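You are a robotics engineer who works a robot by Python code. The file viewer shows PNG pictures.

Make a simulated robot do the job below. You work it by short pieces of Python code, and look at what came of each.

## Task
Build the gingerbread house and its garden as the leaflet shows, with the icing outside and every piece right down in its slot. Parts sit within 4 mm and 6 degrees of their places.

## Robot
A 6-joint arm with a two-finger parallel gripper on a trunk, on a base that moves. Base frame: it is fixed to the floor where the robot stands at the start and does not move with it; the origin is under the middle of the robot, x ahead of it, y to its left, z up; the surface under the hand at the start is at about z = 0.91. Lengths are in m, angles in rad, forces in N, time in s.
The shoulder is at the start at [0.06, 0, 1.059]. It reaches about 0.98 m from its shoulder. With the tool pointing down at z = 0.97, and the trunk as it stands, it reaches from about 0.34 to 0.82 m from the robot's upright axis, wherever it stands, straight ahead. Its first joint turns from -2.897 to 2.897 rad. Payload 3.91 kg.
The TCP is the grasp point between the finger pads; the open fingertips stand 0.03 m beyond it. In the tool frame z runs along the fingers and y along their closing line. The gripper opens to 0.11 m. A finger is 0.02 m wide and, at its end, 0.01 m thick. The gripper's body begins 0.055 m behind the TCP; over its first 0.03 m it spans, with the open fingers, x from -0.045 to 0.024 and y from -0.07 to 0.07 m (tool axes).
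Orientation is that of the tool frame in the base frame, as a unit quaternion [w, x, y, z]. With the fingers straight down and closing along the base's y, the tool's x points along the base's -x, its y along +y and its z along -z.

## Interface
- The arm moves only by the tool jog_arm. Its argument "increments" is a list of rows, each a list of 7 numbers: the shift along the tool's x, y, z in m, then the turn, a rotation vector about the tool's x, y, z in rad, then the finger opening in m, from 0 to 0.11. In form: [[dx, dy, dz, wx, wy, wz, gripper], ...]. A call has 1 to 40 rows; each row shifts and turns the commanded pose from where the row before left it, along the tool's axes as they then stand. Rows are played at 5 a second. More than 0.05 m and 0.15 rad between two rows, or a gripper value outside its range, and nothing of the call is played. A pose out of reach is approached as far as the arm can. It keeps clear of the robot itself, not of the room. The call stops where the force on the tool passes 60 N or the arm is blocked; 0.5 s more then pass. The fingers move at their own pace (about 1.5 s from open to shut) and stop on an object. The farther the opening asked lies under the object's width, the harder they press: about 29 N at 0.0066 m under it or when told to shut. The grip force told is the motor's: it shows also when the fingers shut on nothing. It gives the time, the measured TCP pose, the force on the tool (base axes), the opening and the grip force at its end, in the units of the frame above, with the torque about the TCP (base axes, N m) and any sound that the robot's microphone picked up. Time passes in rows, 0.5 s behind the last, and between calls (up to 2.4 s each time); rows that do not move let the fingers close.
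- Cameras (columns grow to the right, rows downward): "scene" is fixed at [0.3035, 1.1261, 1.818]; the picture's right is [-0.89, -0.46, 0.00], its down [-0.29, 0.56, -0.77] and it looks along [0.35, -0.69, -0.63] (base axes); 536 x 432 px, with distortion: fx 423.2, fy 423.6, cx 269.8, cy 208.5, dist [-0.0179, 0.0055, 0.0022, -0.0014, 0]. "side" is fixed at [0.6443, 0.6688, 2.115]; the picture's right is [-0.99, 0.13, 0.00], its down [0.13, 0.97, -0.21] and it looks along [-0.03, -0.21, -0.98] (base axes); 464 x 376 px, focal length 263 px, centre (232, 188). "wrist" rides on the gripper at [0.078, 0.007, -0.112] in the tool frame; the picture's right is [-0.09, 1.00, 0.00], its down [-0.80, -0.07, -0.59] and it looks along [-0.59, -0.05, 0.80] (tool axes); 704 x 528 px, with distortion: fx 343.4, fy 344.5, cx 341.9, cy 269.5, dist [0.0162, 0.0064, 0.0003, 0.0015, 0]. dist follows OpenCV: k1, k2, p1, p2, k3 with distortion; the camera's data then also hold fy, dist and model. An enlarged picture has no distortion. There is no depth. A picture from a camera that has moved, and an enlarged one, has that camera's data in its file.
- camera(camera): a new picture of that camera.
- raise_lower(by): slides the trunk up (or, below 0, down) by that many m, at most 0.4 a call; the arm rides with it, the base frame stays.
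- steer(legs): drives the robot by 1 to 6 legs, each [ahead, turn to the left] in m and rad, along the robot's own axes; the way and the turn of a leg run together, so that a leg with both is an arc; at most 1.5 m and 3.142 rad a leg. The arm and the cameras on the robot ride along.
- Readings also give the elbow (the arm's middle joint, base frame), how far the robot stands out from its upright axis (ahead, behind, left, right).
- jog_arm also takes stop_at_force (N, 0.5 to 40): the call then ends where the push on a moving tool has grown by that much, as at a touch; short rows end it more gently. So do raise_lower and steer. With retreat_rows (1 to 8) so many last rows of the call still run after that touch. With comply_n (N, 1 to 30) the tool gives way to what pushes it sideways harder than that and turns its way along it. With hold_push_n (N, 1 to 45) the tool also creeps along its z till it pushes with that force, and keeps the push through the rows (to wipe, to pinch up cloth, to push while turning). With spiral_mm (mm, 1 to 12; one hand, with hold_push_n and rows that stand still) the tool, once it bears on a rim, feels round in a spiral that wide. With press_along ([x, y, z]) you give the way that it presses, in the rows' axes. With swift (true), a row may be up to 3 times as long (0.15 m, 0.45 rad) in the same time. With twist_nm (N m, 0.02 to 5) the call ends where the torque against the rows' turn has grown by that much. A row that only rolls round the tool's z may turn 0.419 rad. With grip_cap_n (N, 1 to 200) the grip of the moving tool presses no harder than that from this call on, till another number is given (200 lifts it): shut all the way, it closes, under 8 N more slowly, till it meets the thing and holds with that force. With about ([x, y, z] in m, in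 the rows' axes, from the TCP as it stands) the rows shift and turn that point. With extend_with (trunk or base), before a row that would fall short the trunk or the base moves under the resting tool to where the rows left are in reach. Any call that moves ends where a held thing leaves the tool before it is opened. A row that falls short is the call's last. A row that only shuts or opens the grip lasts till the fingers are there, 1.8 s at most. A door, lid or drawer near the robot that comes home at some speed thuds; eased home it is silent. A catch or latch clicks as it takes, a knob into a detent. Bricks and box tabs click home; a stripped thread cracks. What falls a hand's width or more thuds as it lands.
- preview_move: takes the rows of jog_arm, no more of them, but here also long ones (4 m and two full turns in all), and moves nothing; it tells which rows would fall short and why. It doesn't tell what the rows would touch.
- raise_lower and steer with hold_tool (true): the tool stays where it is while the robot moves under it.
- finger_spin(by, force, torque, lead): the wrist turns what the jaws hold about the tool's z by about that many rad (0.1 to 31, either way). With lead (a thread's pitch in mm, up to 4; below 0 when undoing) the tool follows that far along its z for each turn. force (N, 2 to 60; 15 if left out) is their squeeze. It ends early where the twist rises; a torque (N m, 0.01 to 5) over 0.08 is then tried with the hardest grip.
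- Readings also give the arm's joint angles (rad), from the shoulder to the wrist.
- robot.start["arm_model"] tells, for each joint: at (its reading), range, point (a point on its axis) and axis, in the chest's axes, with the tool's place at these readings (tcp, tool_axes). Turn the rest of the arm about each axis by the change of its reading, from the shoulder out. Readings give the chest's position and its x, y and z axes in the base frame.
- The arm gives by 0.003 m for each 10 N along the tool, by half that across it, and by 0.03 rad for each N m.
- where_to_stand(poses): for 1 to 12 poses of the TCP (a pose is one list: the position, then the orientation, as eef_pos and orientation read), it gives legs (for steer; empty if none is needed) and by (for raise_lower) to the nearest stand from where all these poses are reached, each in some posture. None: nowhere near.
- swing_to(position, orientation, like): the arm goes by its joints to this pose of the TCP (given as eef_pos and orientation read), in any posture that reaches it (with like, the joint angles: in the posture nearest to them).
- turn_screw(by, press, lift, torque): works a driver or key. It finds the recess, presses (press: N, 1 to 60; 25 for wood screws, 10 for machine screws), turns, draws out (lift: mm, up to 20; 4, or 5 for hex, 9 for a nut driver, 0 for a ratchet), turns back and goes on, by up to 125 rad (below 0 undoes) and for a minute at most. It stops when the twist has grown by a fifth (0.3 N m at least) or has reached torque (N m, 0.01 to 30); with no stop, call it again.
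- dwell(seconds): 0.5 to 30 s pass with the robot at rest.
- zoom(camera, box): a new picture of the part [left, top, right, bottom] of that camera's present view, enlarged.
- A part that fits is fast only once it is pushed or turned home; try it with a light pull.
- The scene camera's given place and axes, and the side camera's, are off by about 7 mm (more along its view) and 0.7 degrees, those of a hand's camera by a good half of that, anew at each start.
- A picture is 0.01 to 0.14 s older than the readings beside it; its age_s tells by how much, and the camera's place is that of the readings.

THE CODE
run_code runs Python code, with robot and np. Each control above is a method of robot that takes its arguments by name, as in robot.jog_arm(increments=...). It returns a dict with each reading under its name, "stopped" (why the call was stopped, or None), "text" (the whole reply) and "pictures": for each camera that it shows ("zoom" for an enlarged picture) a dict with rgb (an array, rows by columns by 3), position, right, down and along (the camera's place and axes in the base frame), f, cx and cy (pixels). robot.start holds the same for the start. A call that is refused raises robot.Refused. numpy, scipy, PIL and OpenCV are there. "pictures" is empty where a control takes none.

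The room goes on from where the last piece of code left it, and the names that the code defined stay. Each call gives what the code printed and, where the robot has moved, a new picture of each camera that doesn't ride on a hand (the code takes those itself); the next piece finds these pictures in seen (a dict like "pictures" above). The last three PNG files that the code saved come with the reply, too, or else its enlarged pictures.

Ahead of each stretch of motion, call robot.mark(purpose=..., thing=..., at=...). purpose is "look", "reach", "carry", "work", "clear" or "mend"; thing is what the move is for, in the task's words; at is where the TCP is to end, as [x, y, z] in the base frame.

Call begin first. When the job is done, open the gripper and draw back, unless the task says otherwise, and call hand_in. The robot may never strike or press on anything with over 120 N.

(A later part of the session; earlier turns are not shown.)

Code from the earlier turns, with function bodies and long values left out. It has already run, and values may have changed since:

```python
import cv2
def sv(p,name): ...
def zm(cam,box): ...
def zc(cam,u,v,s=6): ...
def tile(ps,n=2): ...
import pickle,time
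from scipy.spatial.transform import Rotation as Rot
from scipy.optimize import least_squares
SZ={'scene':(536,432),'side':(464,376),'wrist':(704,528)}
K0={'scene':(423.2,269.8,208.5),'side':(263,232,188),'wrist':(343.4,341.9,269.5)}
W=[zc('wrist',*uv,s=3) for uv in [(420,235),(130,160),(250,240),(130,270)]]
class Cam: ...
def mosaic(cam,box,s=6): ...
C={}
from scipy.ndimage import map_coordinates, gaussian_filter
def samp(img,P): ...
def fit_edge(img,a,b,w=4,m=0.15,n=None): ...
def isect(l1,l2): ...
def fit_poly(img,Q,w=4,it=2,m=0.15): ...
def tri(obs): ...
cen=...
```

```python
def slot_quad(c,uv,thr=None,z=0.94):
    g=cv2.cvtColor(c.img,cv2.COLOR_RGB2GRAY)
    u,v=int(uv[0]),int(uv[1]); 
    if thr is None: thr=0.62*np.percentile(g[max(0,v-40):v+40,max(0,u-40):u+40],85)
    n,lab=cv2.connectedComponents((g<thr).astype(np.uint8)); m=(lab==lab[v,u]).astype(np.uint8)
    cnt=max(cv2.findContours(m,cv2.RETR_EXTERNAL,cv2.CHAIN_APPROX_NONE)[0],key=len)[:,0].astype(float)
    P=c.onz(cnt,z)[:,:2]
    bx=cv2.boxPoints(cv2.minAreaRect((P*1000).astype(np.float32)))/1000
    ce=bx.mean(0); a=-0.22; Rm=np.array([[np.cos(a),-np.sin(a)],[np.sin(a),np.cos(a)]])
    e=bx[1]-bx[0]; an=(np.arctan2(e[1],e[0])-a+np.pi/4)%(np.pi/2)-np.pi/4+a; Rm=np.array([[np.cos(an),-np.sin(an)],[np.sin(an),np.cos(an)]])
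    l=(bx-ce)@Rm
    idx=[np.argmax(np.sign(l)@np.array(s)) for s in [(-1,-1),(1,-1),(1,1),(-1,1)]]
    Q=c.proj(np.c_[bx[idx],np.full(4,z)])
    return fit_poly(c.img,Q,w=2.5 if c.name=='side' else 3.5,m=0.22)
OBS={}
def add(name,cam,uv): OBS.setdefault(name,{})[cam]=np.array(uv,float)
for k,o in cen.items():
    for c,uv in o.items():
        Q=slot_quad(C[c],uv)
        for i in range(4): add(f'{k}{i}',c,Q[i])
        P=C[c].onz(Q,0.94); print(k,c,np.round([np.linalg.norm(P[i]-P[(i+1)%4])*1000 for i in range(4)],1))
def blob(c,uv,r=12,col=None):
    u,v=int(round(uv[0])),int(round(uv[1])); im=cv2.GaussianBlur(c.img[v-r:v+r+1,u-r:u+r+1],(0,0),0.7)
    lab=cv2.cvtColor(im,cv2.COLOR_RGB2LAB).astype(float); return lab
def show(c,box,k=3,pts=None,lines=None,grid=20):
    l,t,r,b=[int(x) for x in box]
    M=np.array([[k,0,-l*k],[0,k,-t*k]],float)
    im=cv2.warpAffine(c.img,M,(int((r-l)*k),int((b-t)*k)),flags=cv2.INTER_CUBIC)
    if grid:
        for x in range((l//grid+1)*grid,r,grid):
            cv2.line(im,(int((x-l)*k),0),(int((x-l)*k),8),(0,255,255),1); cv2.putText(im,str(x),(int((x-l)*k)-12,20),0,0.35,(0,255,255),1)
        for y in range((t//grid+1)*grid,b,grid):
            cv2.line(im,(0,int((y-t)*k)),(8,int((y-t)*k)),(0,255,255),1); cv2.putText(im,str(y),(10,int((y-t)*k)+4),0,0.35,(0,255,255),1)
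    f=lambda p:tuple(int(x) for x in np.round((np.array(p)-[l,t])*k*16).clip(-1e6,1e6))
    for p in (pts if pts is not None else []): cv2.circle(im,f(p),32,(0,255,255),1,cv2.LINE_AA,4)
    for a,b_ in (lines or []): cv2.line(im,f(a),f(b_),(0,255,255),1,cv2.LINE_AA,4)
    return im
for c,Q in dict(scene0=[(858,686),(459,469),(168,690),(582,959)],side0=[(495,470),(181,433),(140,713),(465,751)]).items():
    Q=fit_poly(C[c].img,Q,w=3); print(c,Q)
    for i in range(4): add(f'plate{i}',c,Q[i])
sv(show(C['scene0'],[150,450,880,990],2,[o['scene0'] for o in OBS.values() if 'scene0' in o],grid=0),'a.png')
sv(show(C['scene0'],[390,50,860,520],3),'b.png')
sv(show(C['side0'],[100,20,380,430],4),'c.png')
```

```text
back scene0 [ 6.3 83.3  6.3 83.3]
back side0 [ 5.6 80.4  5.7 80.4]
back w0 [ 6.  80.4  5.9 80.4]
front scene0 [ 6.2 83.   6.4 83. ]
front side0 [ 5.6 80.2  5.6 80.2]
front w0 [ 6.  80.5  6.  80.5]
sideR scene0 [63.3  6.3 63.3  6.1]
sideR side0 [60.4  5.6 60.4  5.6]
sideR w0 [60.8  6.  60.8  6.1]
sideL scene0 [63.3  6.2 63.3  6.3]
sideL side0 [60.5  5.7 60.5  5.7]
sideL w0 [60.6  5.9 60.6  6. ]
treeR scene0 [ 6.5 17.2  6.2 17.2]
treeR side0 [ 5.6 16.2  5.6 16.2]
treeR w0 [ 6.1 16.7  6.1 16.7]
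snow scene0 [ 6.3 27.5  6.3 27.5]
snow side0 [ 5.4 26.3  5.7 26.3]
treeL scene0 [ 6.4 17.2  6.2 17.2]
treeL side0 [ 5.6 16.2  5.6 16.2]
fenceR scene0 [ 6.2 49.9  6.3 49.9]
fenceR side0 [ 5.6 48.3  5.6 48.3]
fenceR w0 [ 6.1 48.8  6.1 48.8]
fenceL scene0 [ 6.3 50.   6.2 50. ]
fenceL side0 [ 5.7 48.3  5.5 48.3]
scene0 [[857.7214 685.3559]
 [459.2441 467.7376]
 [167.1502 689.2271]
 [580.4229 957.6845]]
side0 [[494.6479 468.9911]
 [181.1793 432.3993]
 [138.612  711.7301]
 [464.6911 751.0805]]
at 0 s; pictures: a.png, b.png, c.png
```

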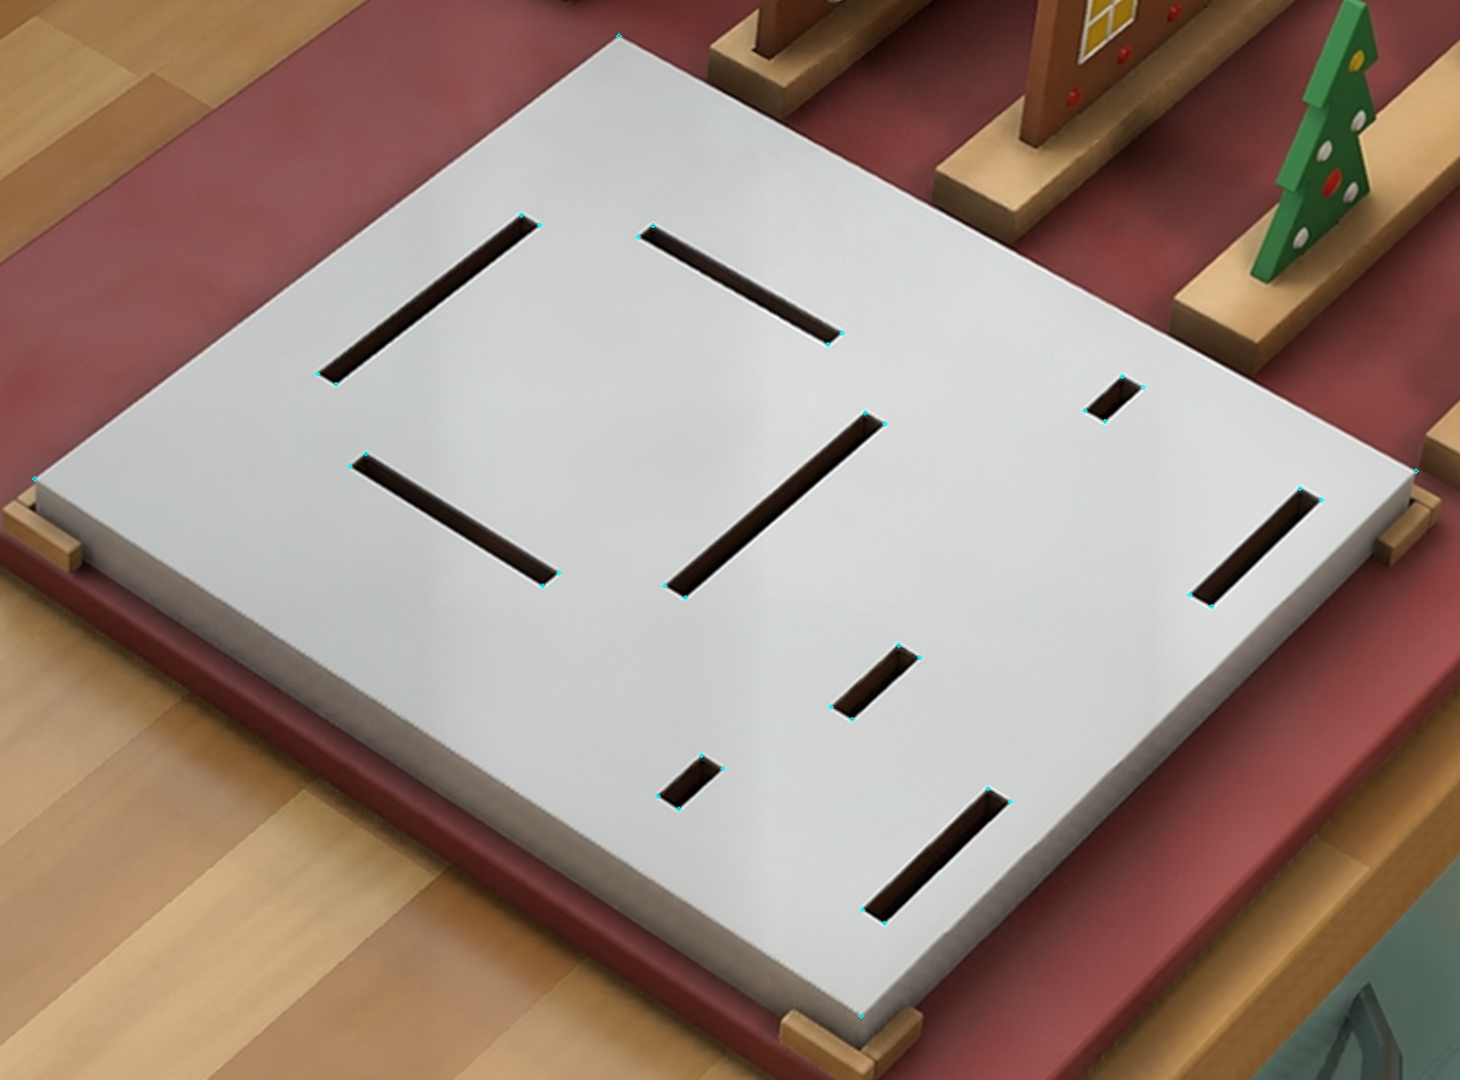

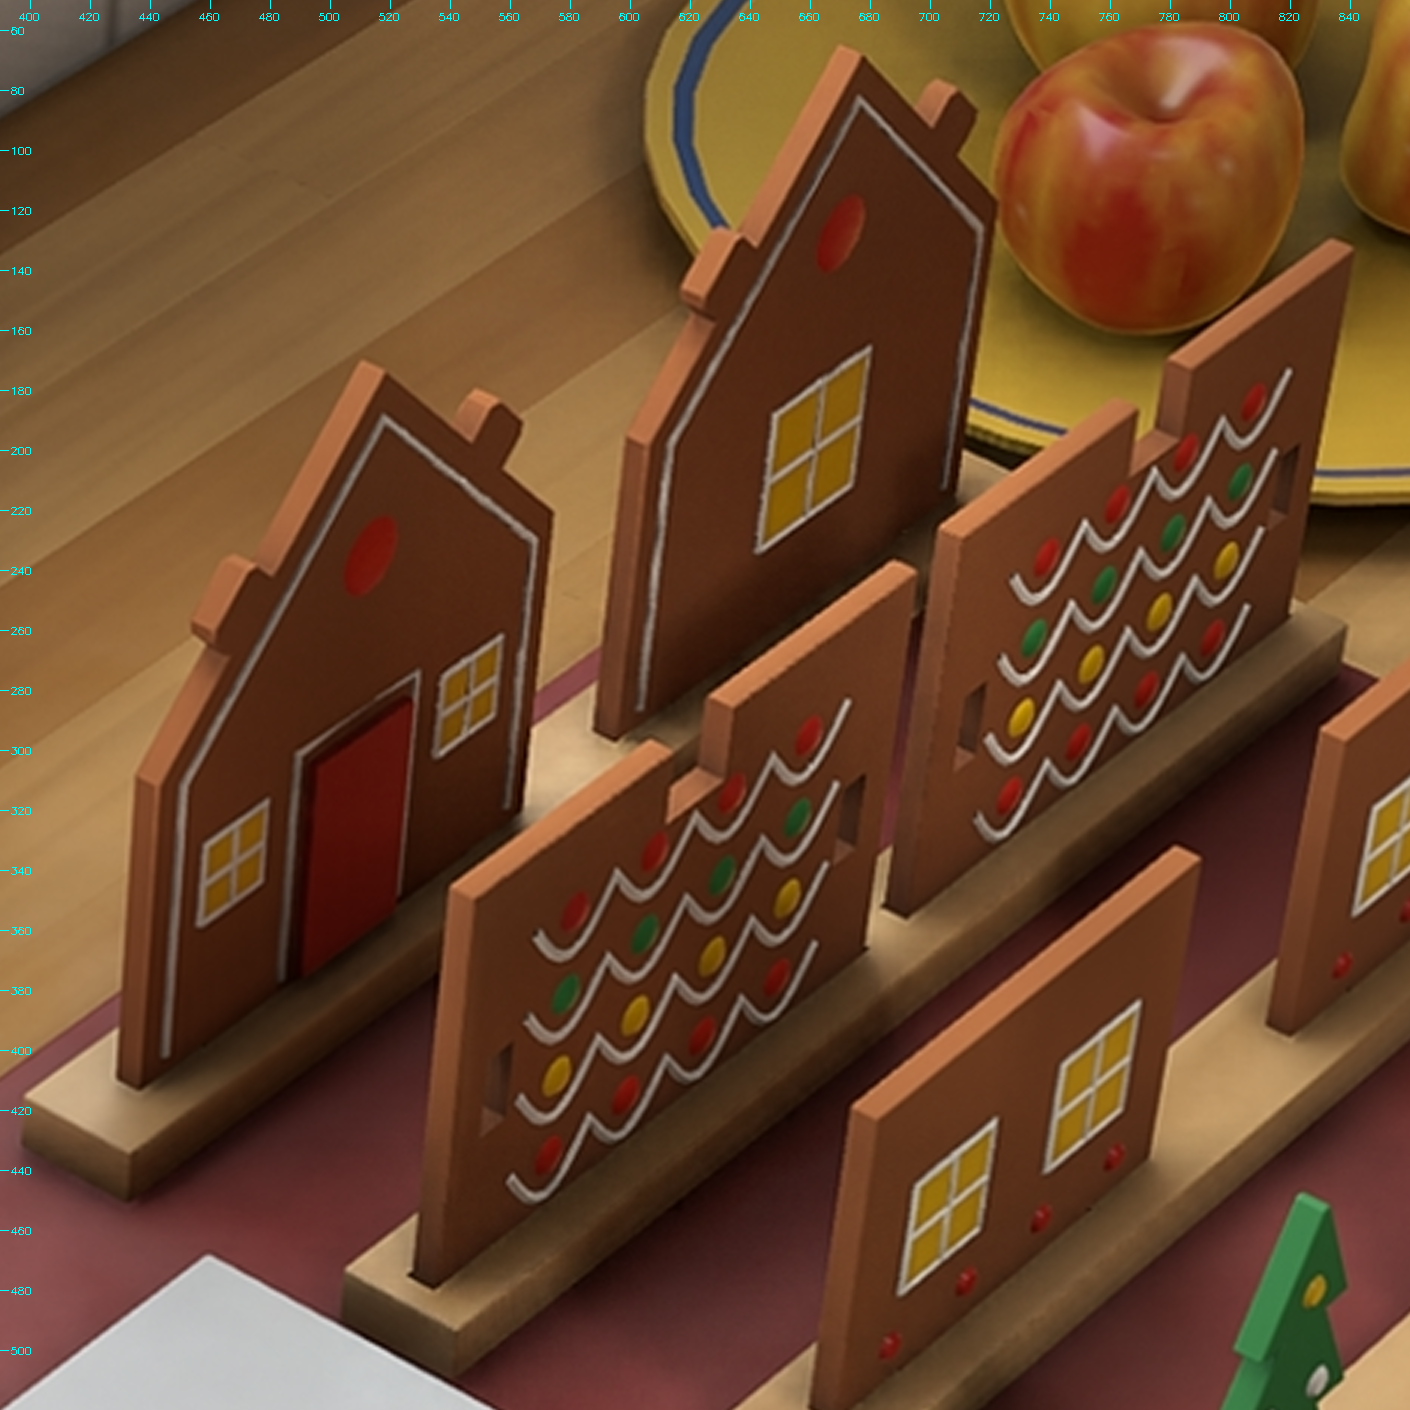

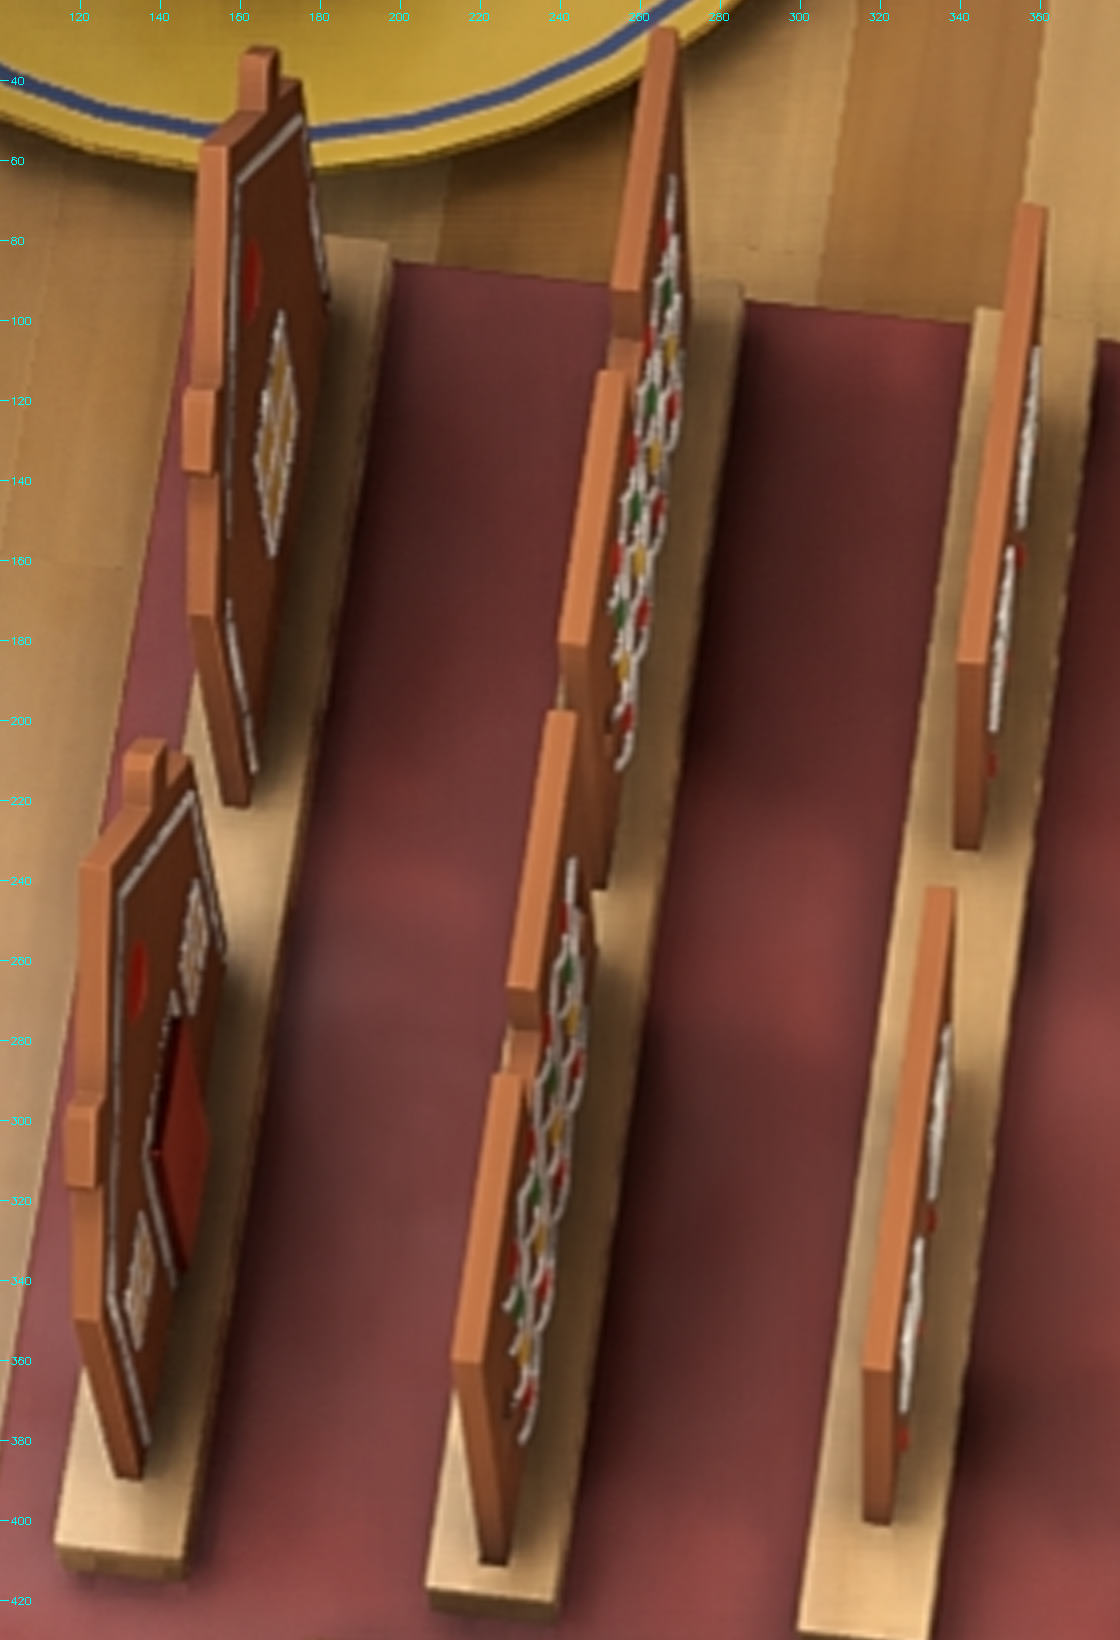

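```python
sv(show(C['scene0'],[720,200,1220,720],3),'a.png')
sv(show(C['side0'],[380,70,600,470],4),'b.png')
F=[zc('scene',397,175),zc('side',287,112)]
Fw=[zc('wrist',205,245),zc('wrist',478,222)]
sv(tile(F+Fw),'c.png')
def zcam(p,name=''): return Cam(np.asarray(p['rgb']),p['position'],np.stack([p['right'],p['down'],p['along']],1),p['f'],p['cx']-0.5,p['cy']-0.5,name)
```

```text
at 0 s; pictures: a.png, b.png, c.png
```

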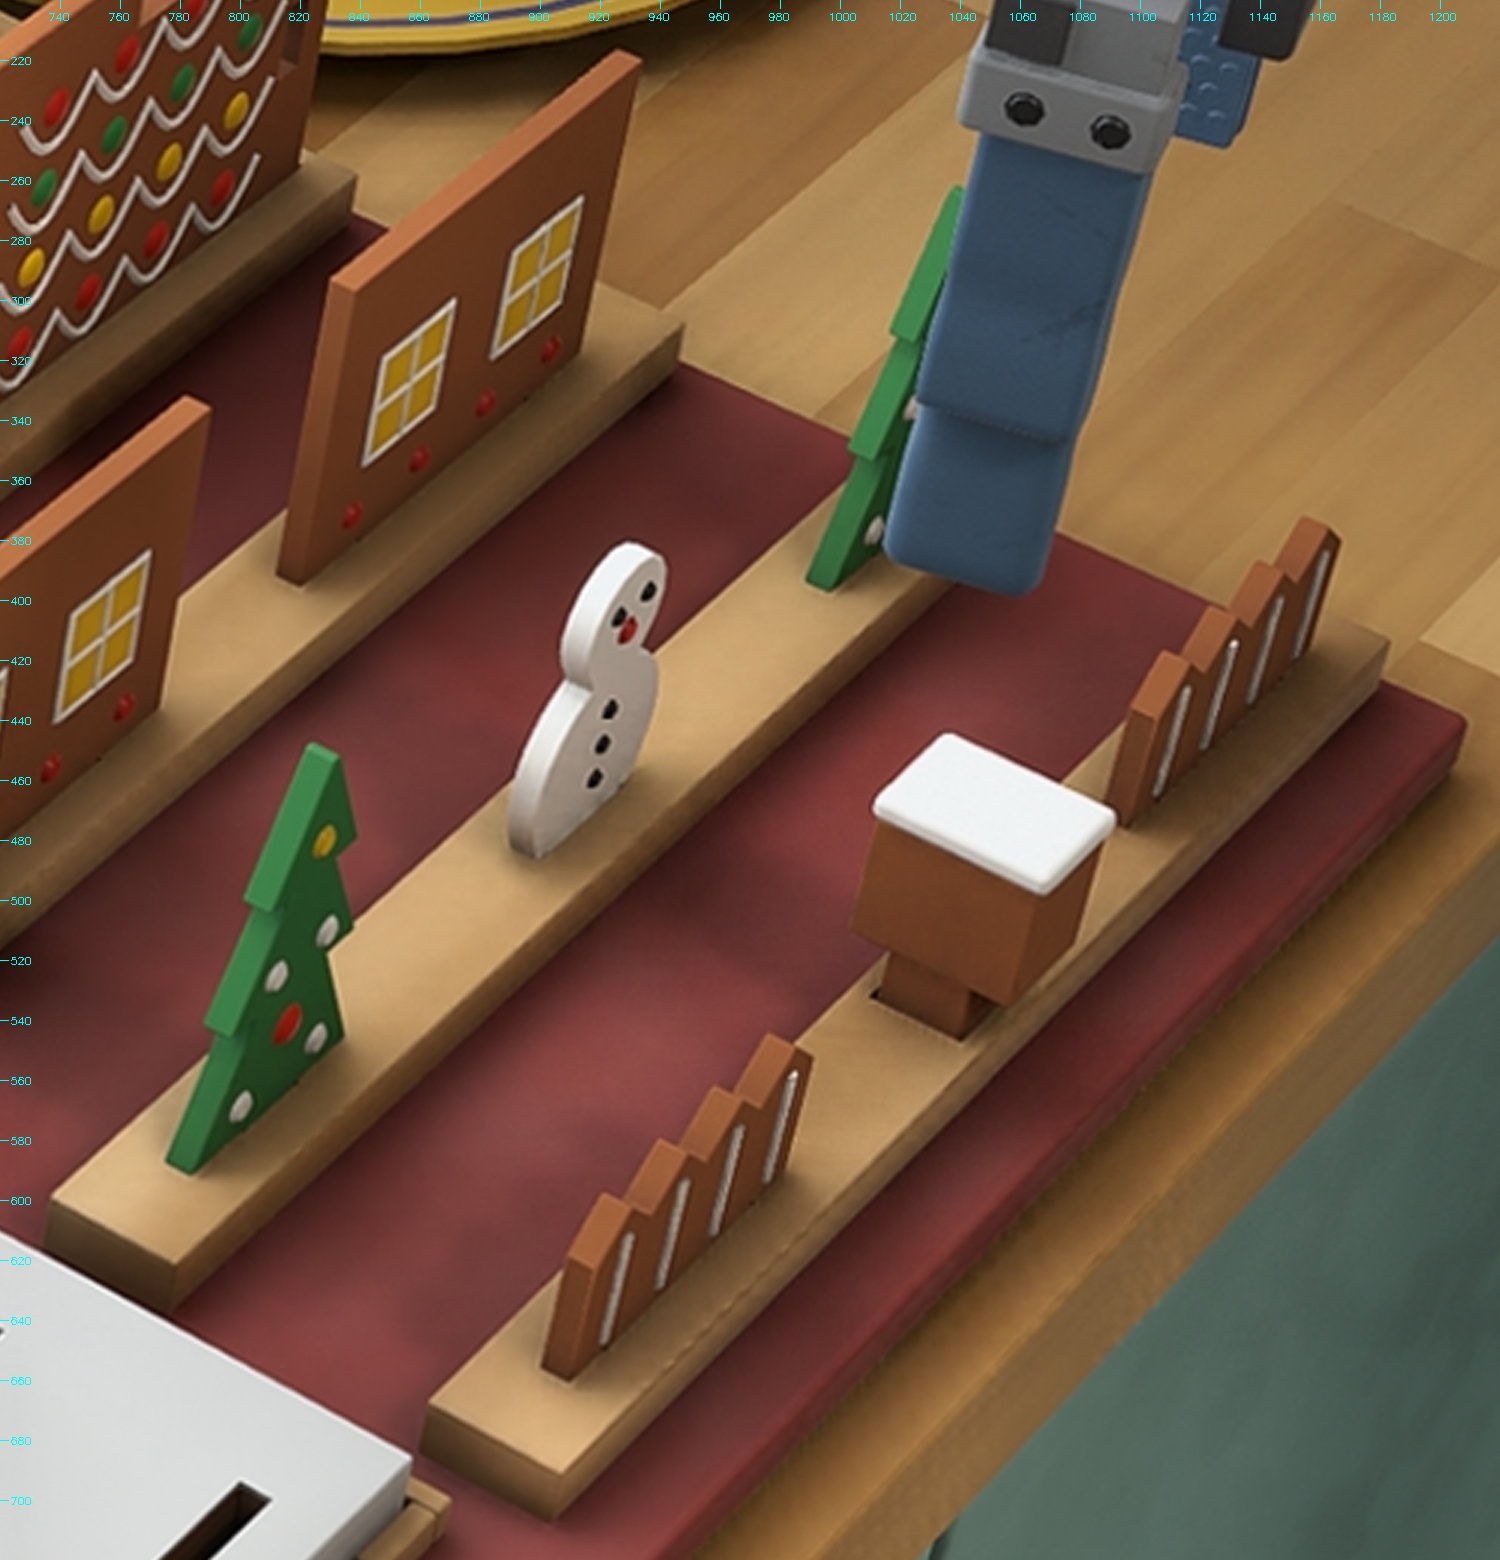

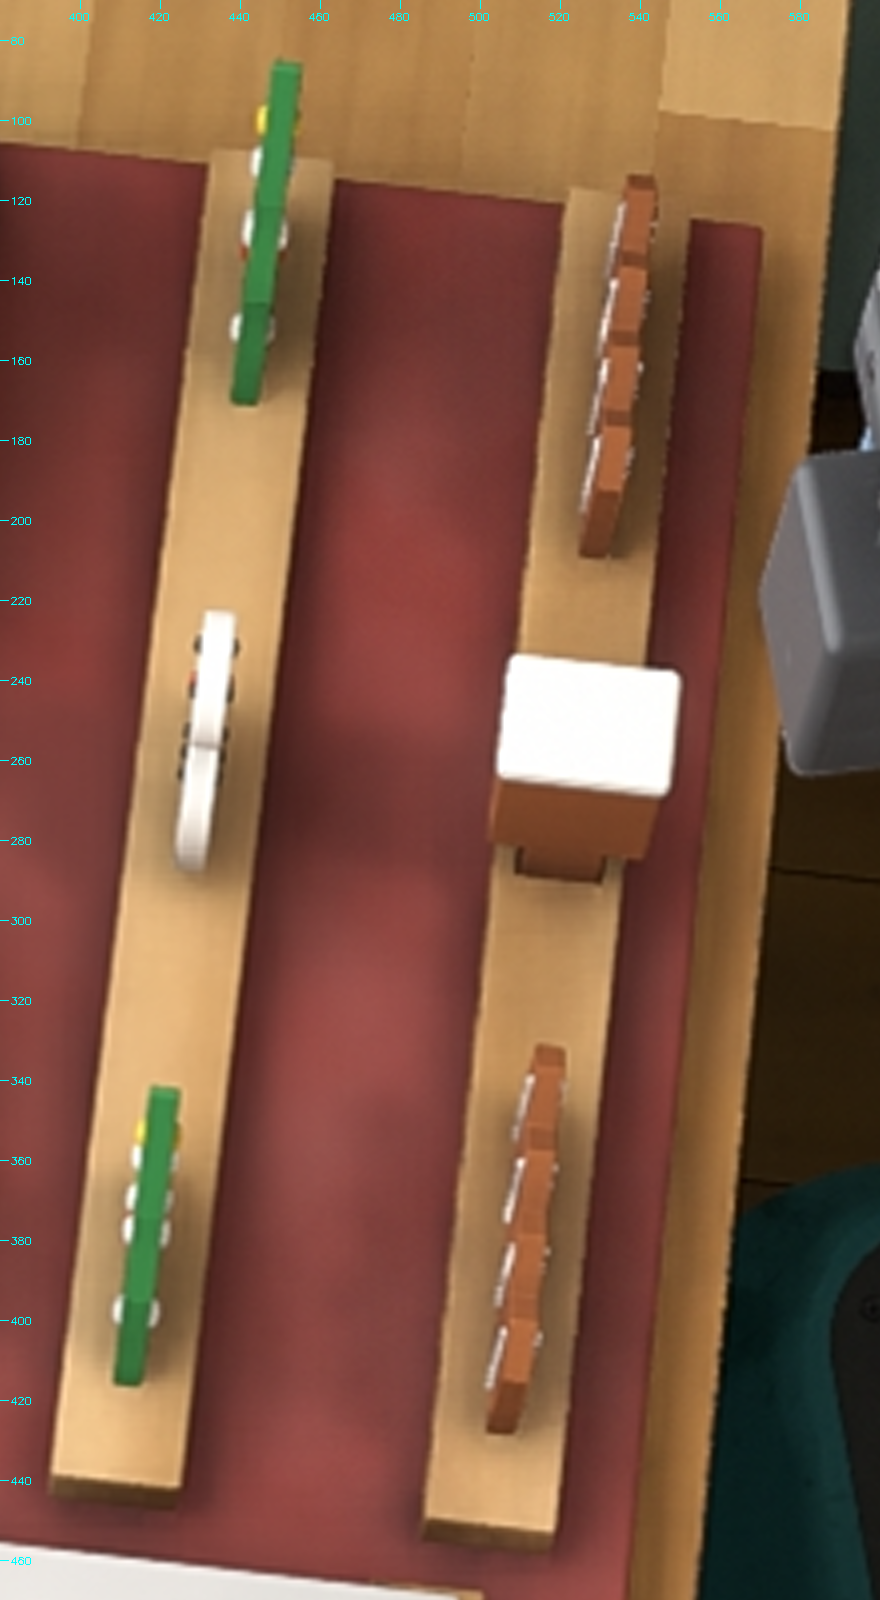

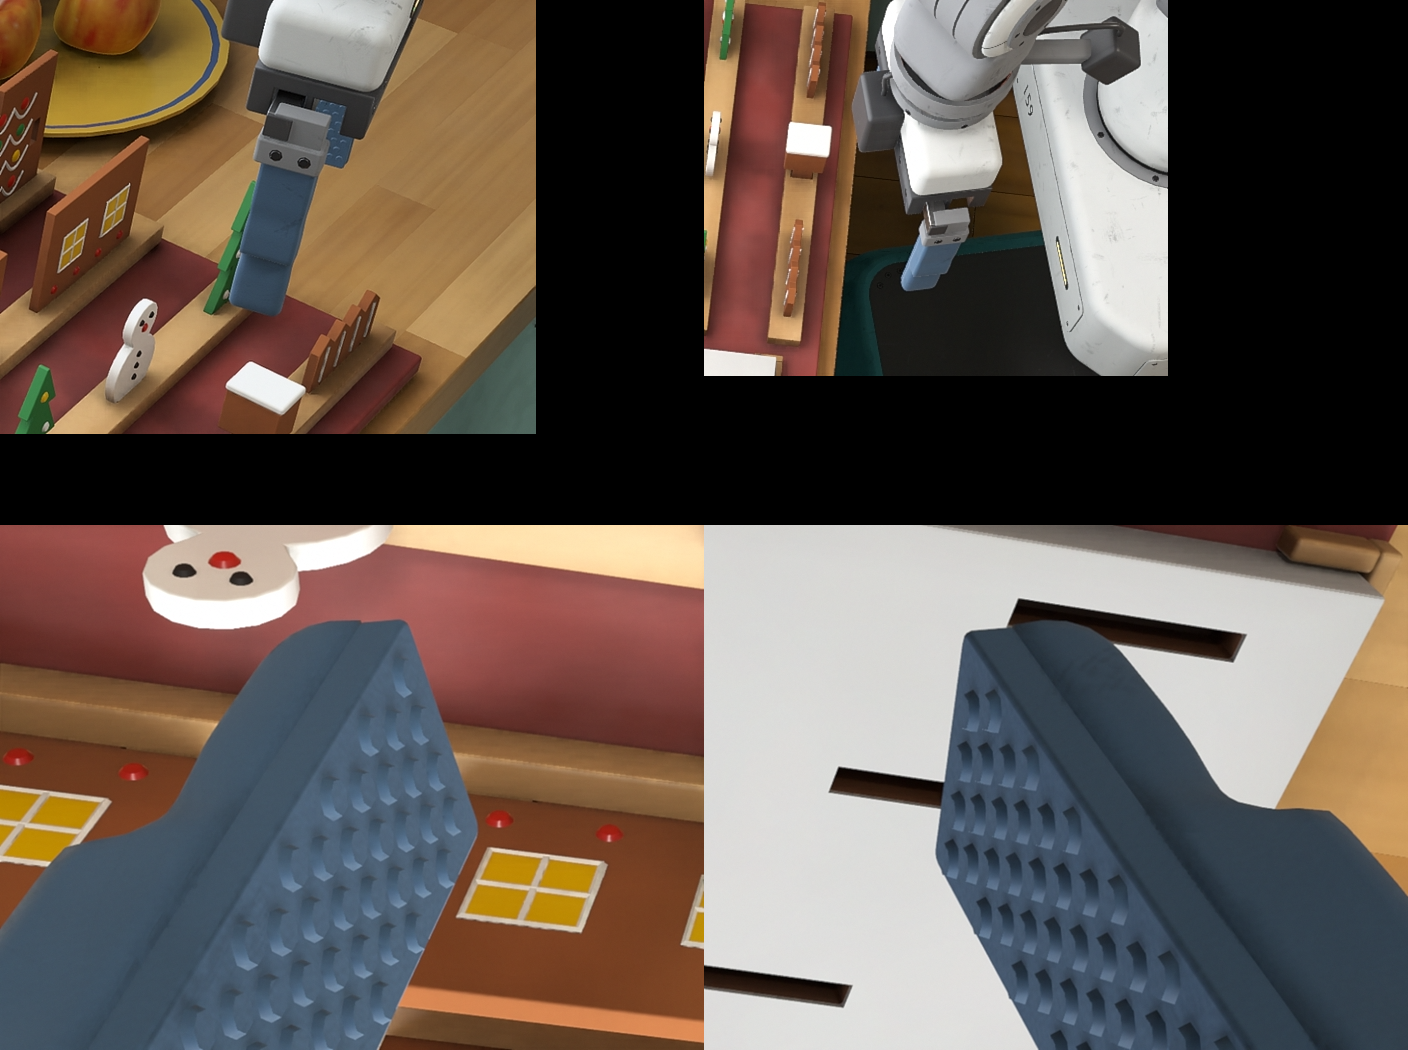

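```python
sA=lambda x,y:(390+x/3,50+y/3); sB=lambda x,y:(720+x/3,200+y/3); dA=lambda x,y:(100+x/4,20+y/4); dB=lambda x,y:(380+x/4,70+y/4)
man={
'G1apex':dict(scene0=sA(386,371),side0=dA(108,868)),
'G1apexB':dict(scene0=sA(364,361),side0=dA(80,865)),
'G1eL':dict(scene0=sA(160,786),side0=dA(100,1320)),
'G1bL':dict(scene0=sA(141,1089),side0=dA(142,1478)),
'G1eR':dict(scene0=sA(554,513),side0=dA(191,757)),
'G2apex':dict(scene0=sA(862,54),side0=dA(229,148)),
'G2eL':dict(scene0=sA(649,445),side0=dA(215,617)),
'G2bL':dict(scene0=sA(617,741),side0=dA(249,808)),
'G2eR':dict(scene0=sA(998,203),side0=dA(301,80)),
'R1tL':dict(scene0=sA(474,896),side0=dA(482,1363)),
'R1tR':dict(scene0=sA(916,571),side0=dA(576,712)),
'R1nR':dict(scene0=sA(728,704),side0=dA(535,990)),
'R1nL':dict(scene0=sA(673,751),side0=dA(521,1076)),
'R2tL':dict(scene0=sA(962,538),side0=dA(587,645)),
'R2tR':dict(scene0=sA(1353,248),side0=dA(677,28),w0=(175,1052)),
'W1tL':dict(scene0=sA(876,1119),side0=dA(890,1371),w0=(1084,929)),
'W1tR':dict(scene0=sA(1201,858),side0=dA(955,889)),
'W2tL':dict(scene0=sA(1345,741),side0=dA(985,662)),
'W2tR':dict(scene0=sB(642,61),side0=dA(1047,207),w0=(197,824)),
'W2bL':dict(scene0=sB(300,586),side0=dA(980,851)),
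'W2bR':dict(scene0=sB(583,350),w0=(329,702)),
'W1bL':dict(scene0=(668,524),side0=dA(890,1525),w0=(1105,803)),
'T1bL':dict(scene0=sB(192,1175),side0=dB(140,1386),w0=(1137,607)),
'T1y':dict(scene0=sB(324,841),w0=(1031,691)),
'T1r':dict(scene0=sB(288,1023),w0=(1050,623)),
'T2bL':dict(scene0=sB(830,593),side0=dB(256,406),w0=(394,500)),
'Snose':dict(scene0=sB(628,630),w0=(657,609)),
'Sb3':dict(scene0=sB(595,778),w0=(698,557)),
'rk5L':dict(scene0=sB(561,1474),side0=dB(555,1533),w0=(1241,342)),
'rk5Lb':dict(scene0=sB(428,1406),side0=dB(423,1519),w0=(1228,430)),
'rk4L':dict(scene0=sB(177,1262),side0=dB(182,1489),w0=(1206,586)),
'rk4Lb':dict(scene0=sB(51,1197),side0=dB(50,1474),w0=(1196,659)),
'matFR':dict(scene0=sB(1467,720),side0=dB(763,228),w0=(68,64)),
}
for k,o in man.items():
    for c,uv in o.items(): add(k,c,uv)
def quatR(q): return Rot.from_quat([q[1],q[2],q[3],q[0]]).as_matrix()
Rt0=np.array(robot.start['arm_model']['tool_axes']).T; pt0=np.array(robot.start['eef_pos'])
print(quatR(robot.start['orientation']))
HE_p0=Rt0.T@(C['w0'].pos0-pt0); HE_R0=Rt0.T@C['w0'].R0
print(HE_p0,HE_R0.T)
fl,fr=zcam(Fw[0]),zcam(Fw[1])
for c,uv,y in [(fl,(405,94),-.055),(fl,(479,310),-.055),(fr,(261,106),.055),(fr,(230,335),.055)]:
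    P=c.onplane(uv,pt0+[0,y,0],[0,1,0]); print(Rt0.T@(P-pt0))
w1=robot.camera(camera='wrist'); print({k:v for k,v in w1.items() if k!='pictures'}); print({k:(v if k!='rgb' else v.shape) for k,v in w1['pictures']['wrist'].items()})
```

```text
[[-1.     0.     0.   ]
 [ 0.     1.    -0.002]
 [-0.    -0.002 -1.   ]]
[ 0.078   0.0071 -0.1114] [[-0.088   0.9961  0.0004]
 [-0.8006 -0.0705 -0.5951]
 [-0.5927 -0.0527  0.8037]]
[ 0.012  -0.055   0.0234]
[-0.007  -0.055   0.0233]
[0.0082 0.055  0.0321]
[-0.0119  0.055   0.0325]
{'stopped': None, 'text': 'taken', 'taken': ''}
{'position': array([0.3118, 0.2082, 1.3275]), 'right': array([ 0.0879,  0.9961, -0.0004]), 'down': array([ 0.8006, -0.0704,  0.5951]), 'along': array([ 0.5927, -0.0526, -0.8037]), 'f': 343.4, 'cx': 341.9, 'cy': 269.5, 'fy': 344.5, 'dist': array([0.0162, 0.0064, 0.0003, 0.0015, 0.    ]), 'model': 'radial', 'age_s': 0.107, 'rgb': (528, 704, 3)}
at 0 s; pictures: none, as the robot has not moved
```

```python
C['fl']=fl; C['fr']=fr; fl.name=fr.name='wrist'
for k in ['scene0','side0','w0','fl','fr']: C[k].tool=(pt0-[0,0,0.0005],Rt0)
FING=[('fl',(405,94),1,-.055),('fl',(479,310),-1,-.055),('fr',(261,106),1,.055),('fr',(230,335),-1,.055),('scene0',sB(1229,149),1,-.055)]
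DEL={n:np.zeros(6) for n in ['scene','side','wrist']}
def applyc(c,D=None):
    d=(D or DEL)[c.name]; c.pos=c.pos0+c.R0@d[:3]; c.R=c.R0@Rot.from_rotvec(d[3:]).as_matrix(); return c
isplate=lambda n: n[:-1] in list(cen)+['plate']
def BA(verbose=True):
    global PTS,ZP,FAB,COV
    names=[n for n in OBS if len(OBS[n])>=2]
    for c in C.values(): applyc(c)
    P0=np.array([tri([(C[c],uv) for c,uv in OBS[n].items()])[0] for n in names])
    pl=np.array([isplate(n) for n in names])
    by={}
    for i,n in enumerate(names):
        for c,uv in OBS[n].items(): by.setdefault(c,[]).append((i,*uv,(0.4 if pl[i] else 0.6)*(2 if C[c].name=='wrist' else 1)))
    by={c:np.array(v) for c,v in by.items()}
    def res(x):
        D=dict(scene=x[:6],side=x[6:12],wrist=x[12:18]); zp,a,b=x[18:21]; P=x[21:].reshape(-1,3); r=[]
        for k in set(by)|{f[0] for f in FING}: applyc(C[k],D)
        for c,v in by.items(): r.append(((C[c].proj(P[v[:,0].astype(int)])-v[:,1:3])/v[:,3:4]).ravel())
        r.append((P[pl,2]-zp)/0.0001)
        for c,uv,sx,y in FING:
            p,R=C[c].tool; r.append((C[c].proj(p+R@[sx*a,y,b])-uv)/(3 if C[c].name=='wrist' else 1.5))
        r.append([(a-0.0098)/0.0005,(b-0.0295)/0.001])
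        for n,s in [('scene',1),('side',1),('wrist',.55)]: r.append(D[n]/(s*np.array([.007,.007,.012,.012,.012,.012])))
        return np.concatenate(r)
    x0=np.r_[DEL['scene'],DEL['side'],DEL['wrist'],P0[pl,2].mean(),.0098,.0295,P0.ravel()]
    s=least_squares(res,x0,x_scale=0.001,method='lm')
    x=s.x; r=res(x); DEL.update(scene=x[:6],side=x[6:12],wrist=x[12:18]); ZP=x[18]; FAB=x[19:21]; PTS=dict(zip(names,x[21:].reshape(-1,3)))
    for c in C.values(): applyc(c)
    COV=np.linalg.inv(s.jac.T@s.jac); sd=np.sqrt(np.diag(COV))
    print('rms',np.sqrt((r**2).mean()),'ZP',ZP,sd[18],'FAB',FAB,'sd pt',sd[21:24]); print(DEL)
    for n in names:
        for c,uv in OBS[n].items():
            e=C[c].proj(PTS[n])-uv
            if np.linalg.norm(e)>(3 if C[c].name=='wrist' else 1.3): print('  big',n,c,e)
BA()
def frame():
    global TH,O,U,V,Z,RB
    P=[PTS[f'plate{i}'] for i in range(4)]
    u=P[1]-P[0]+P[2]-P[3]; v=P[3]-P[0]+P[2]-P[1]
    TH=(np.arctan2(u[1],u[0])+np.arctan2(-v[0],v[1]))/2
    O=np.mean([PTS[f'{k}{i}'] for k in ['back','front','sideL','sideR'] for i in range(4)],0); O[2]=ZP
    RB=Rot.from_euler('z',TH).as_matrix(); U,V,Z=RB.T
    print('TH',np.degrees(TH),'O',O)
frame()
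toB=lambda P:(np.asarray(P)-O)@RB*1000
frB=lambda p:O+np.asarray(p,float)@RB.T/1000
for k in cen:
    Q=toB([PTS[f'{k}{i}'] for i in range(4)]); print(k,Q.mean(0).round(2),((Q[1]+Q[2]-Q[0]-Q[3])[0]/2).round(2),((Q[3]+Q[2]-Q[0]-Q[1])[1]/2).round(2))
for n in PTS:
    if n[:-1] not in cen: print(n,toB(PTS[n]).round(1))
```

```text
rms 0.37500063390336796 ZP 0.9421813215962165 0.002218594244611204 FAB [0.0097 0.0292] sd pt [0.0021 0.0008 0.0022]
{'scene': array([ 0.0011,  0.0082,  0.0049, -0.018 ,  0.0117, -0.0077]), 'side': array([-0.0004, -0.0047,  0.01  ,  0.0032,  0.0025, -0.0046]), 'wrist': array([ 0.0004, -0.0017,  0.0021, -0.0042,  0.0069,  0.0058])}
TH -14.469537244396628 O [0.6319 0.2719 0.9422]
back [54.75 -0.    0.  ] 5.89 80.11
front [-54.74  -0.01  -0.  ] 5.92 80.07
sideR [ -0.02 -56.68  -0.  ] 60.27 5.9
sideL [ 0.01 56.7  -0.  ] 60.33 5.92
treeR [-94.56 -85.54   0.  ] 5.93 16.46
snow [-107.49   31.84    0.  ] 5.91 26.46
treeL [-94.55  85.57   0.  ] 5.9 16.43
fenceR [-149.23  -65.62    0.  ] 5.95 48.28
fenceL [-149.34   65.63   -0.  ] 5.91 48.31
plate0 [-164. -114.   -0.]
plate1 [  84.4 -114.1   -0. ]
plate2 [ 84.3 114.3  -0. ]
plate3 [-164.2  114.5    0. ]
G1apex [ 126.7 -207.1  123.7]
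G1apexB [ 131.8 -207.3  123.5]
G1eL [ 126.5 -147.4   64.6]
G1bL [ 126.6 -147.9   -4.8]
G1eR [ 126.5 -266.    64.2]
G2apex [ 126.4 -355.4  124.2]
G2eL [ 126.1 -295.6   65.2]
G2bL [ 126.3 -296.4   -4.4]
G2eR [ 126.5 -414.7   64.4]
R1tL [  51.7 -138.9   82.5]
R1tR [  52.3 -274.    81.3]
R1nR [  52.2 -214.8   82.8]
R1nL [  52.3 -198.2   81.3]
R2tL [  52.  -288.3   81.6]
R2tR [  52.2 -422.6   81.8]
W1tL [ -22.7 -156.    63. ]
W1tR [ -22.7 -257.    63.1]
W2tL [ -22.4 -305.7   62.7]
W2tR [ -22.9 -405.8   63.3]
W2bL [ -22.7 -305.2   -4.5]
W2bR [ -23.8 -405.    -3.3]
W1bL [ -22.8 -156.2   -4.6]
T1bL [ -97.3 -152.6   -5. ]
T1y [ -97.9 -176.9   54.5]
T1r [ -97.8 -176.9   14. ]
T2bL [ -97.2 -370.7   -4.9]
Snose [ -98.1 -280.9   38.9]
Sb3 [ -98.1 -281.     5.2]
rk5L [-181.8 -132.2   -5.6]
rk5Lb [-156.4 -132.5   -6.8]
rk4L [-107.7 -132.3   -5. ]
rk4Lb [ -82.  -132.4   -5.8]
matFR [-198.2 -434.1  -18.3]
at 0 s; pictures: none, as the robot has not moved
```

```python
def rect(c,o,ex,ey,xr,yr,k=5,grid=10,polys=None):
    xs=np.arange(xr[0],xr[1],np.sign(xr[1]-xr[0])/k); ys=np.arange(yr[0],yr[1],np.sign(yr[1]-yr[0])/k)
    X,Y=np.meshgrid(xs,ys); P=frB(np.array(o,float)+X[...,None]*np.array(ex,float)+Y[...,None]*np.array(ey,float))
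    uv=c.proj(P).astype(np.float32); im=cv2.remap(c.img,uv[...,0],uv[...,1],cv2.INTER_CUBIC)
    fx=lambda x:abs(x-xr[0])*k; fy=lambda y:abs(y-yr[0])*k
    if grid:
        ov=im.copy()
        gx=[x for x in range(-1000,1000,grid) if min(xr)<x<max(xr)]; gy=[y for y in range(-1000,1000,grid) if min(yr)<y<max(yr)]
        for x in gx: cv2.line(ov,(int(round(fx(x))),0),(int(round(fx(x))),im.shape[0]),(0,255,255),1)
        for y in gy: cv2.line(ov,(0,int(round(fy(y)))),(im.shape[1],int(round(fy(y)))),(0,255,255),1)
        im=cv2.addWeighted(im,0.78,ov,0.22,0)
        for x in gx: cv2.putText(im,str(x),(int(fx(x))-14,12),0,0.38,(0,255,255),1)
        for y in gy: cv2.putText(im,str(y),(2,int(fy(y))+4),0,0.38,(0,255,255),1)
    for Q in polys or []:
        Q=np.array(Q,float); q=np.c_[(Q[:,0]-xr[0])*np.sign(xr[1]-xr[0])*k,(Q[:,1]-yr[0])*np.sign(yr[1]-yr[0])*k]
        cv2.polylines(im,[np.round(q*16).astype(np.int32)],True,(255,255,0),1,cv2.LINE_AA,4)
    return im
sv(rect(C['scene0'],[126.5,0,0],[0,1,0],[0,0,1],(-135,-430),(135,-15),k=6),'a.png')
sv(rect(C['scene0'],[52.2,0,0],[0,1,0],[0,0,1],(-130,-430),(95,-15),k=6),'b.png')
sv(rect(C['w0'],[52.2,0,0],[0,1,0],[0,0,1],(-130,-430),(95,-15),k=6),'c.png')
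```

```text
at 0 s; pictures: a.png, b.png, c.png
```

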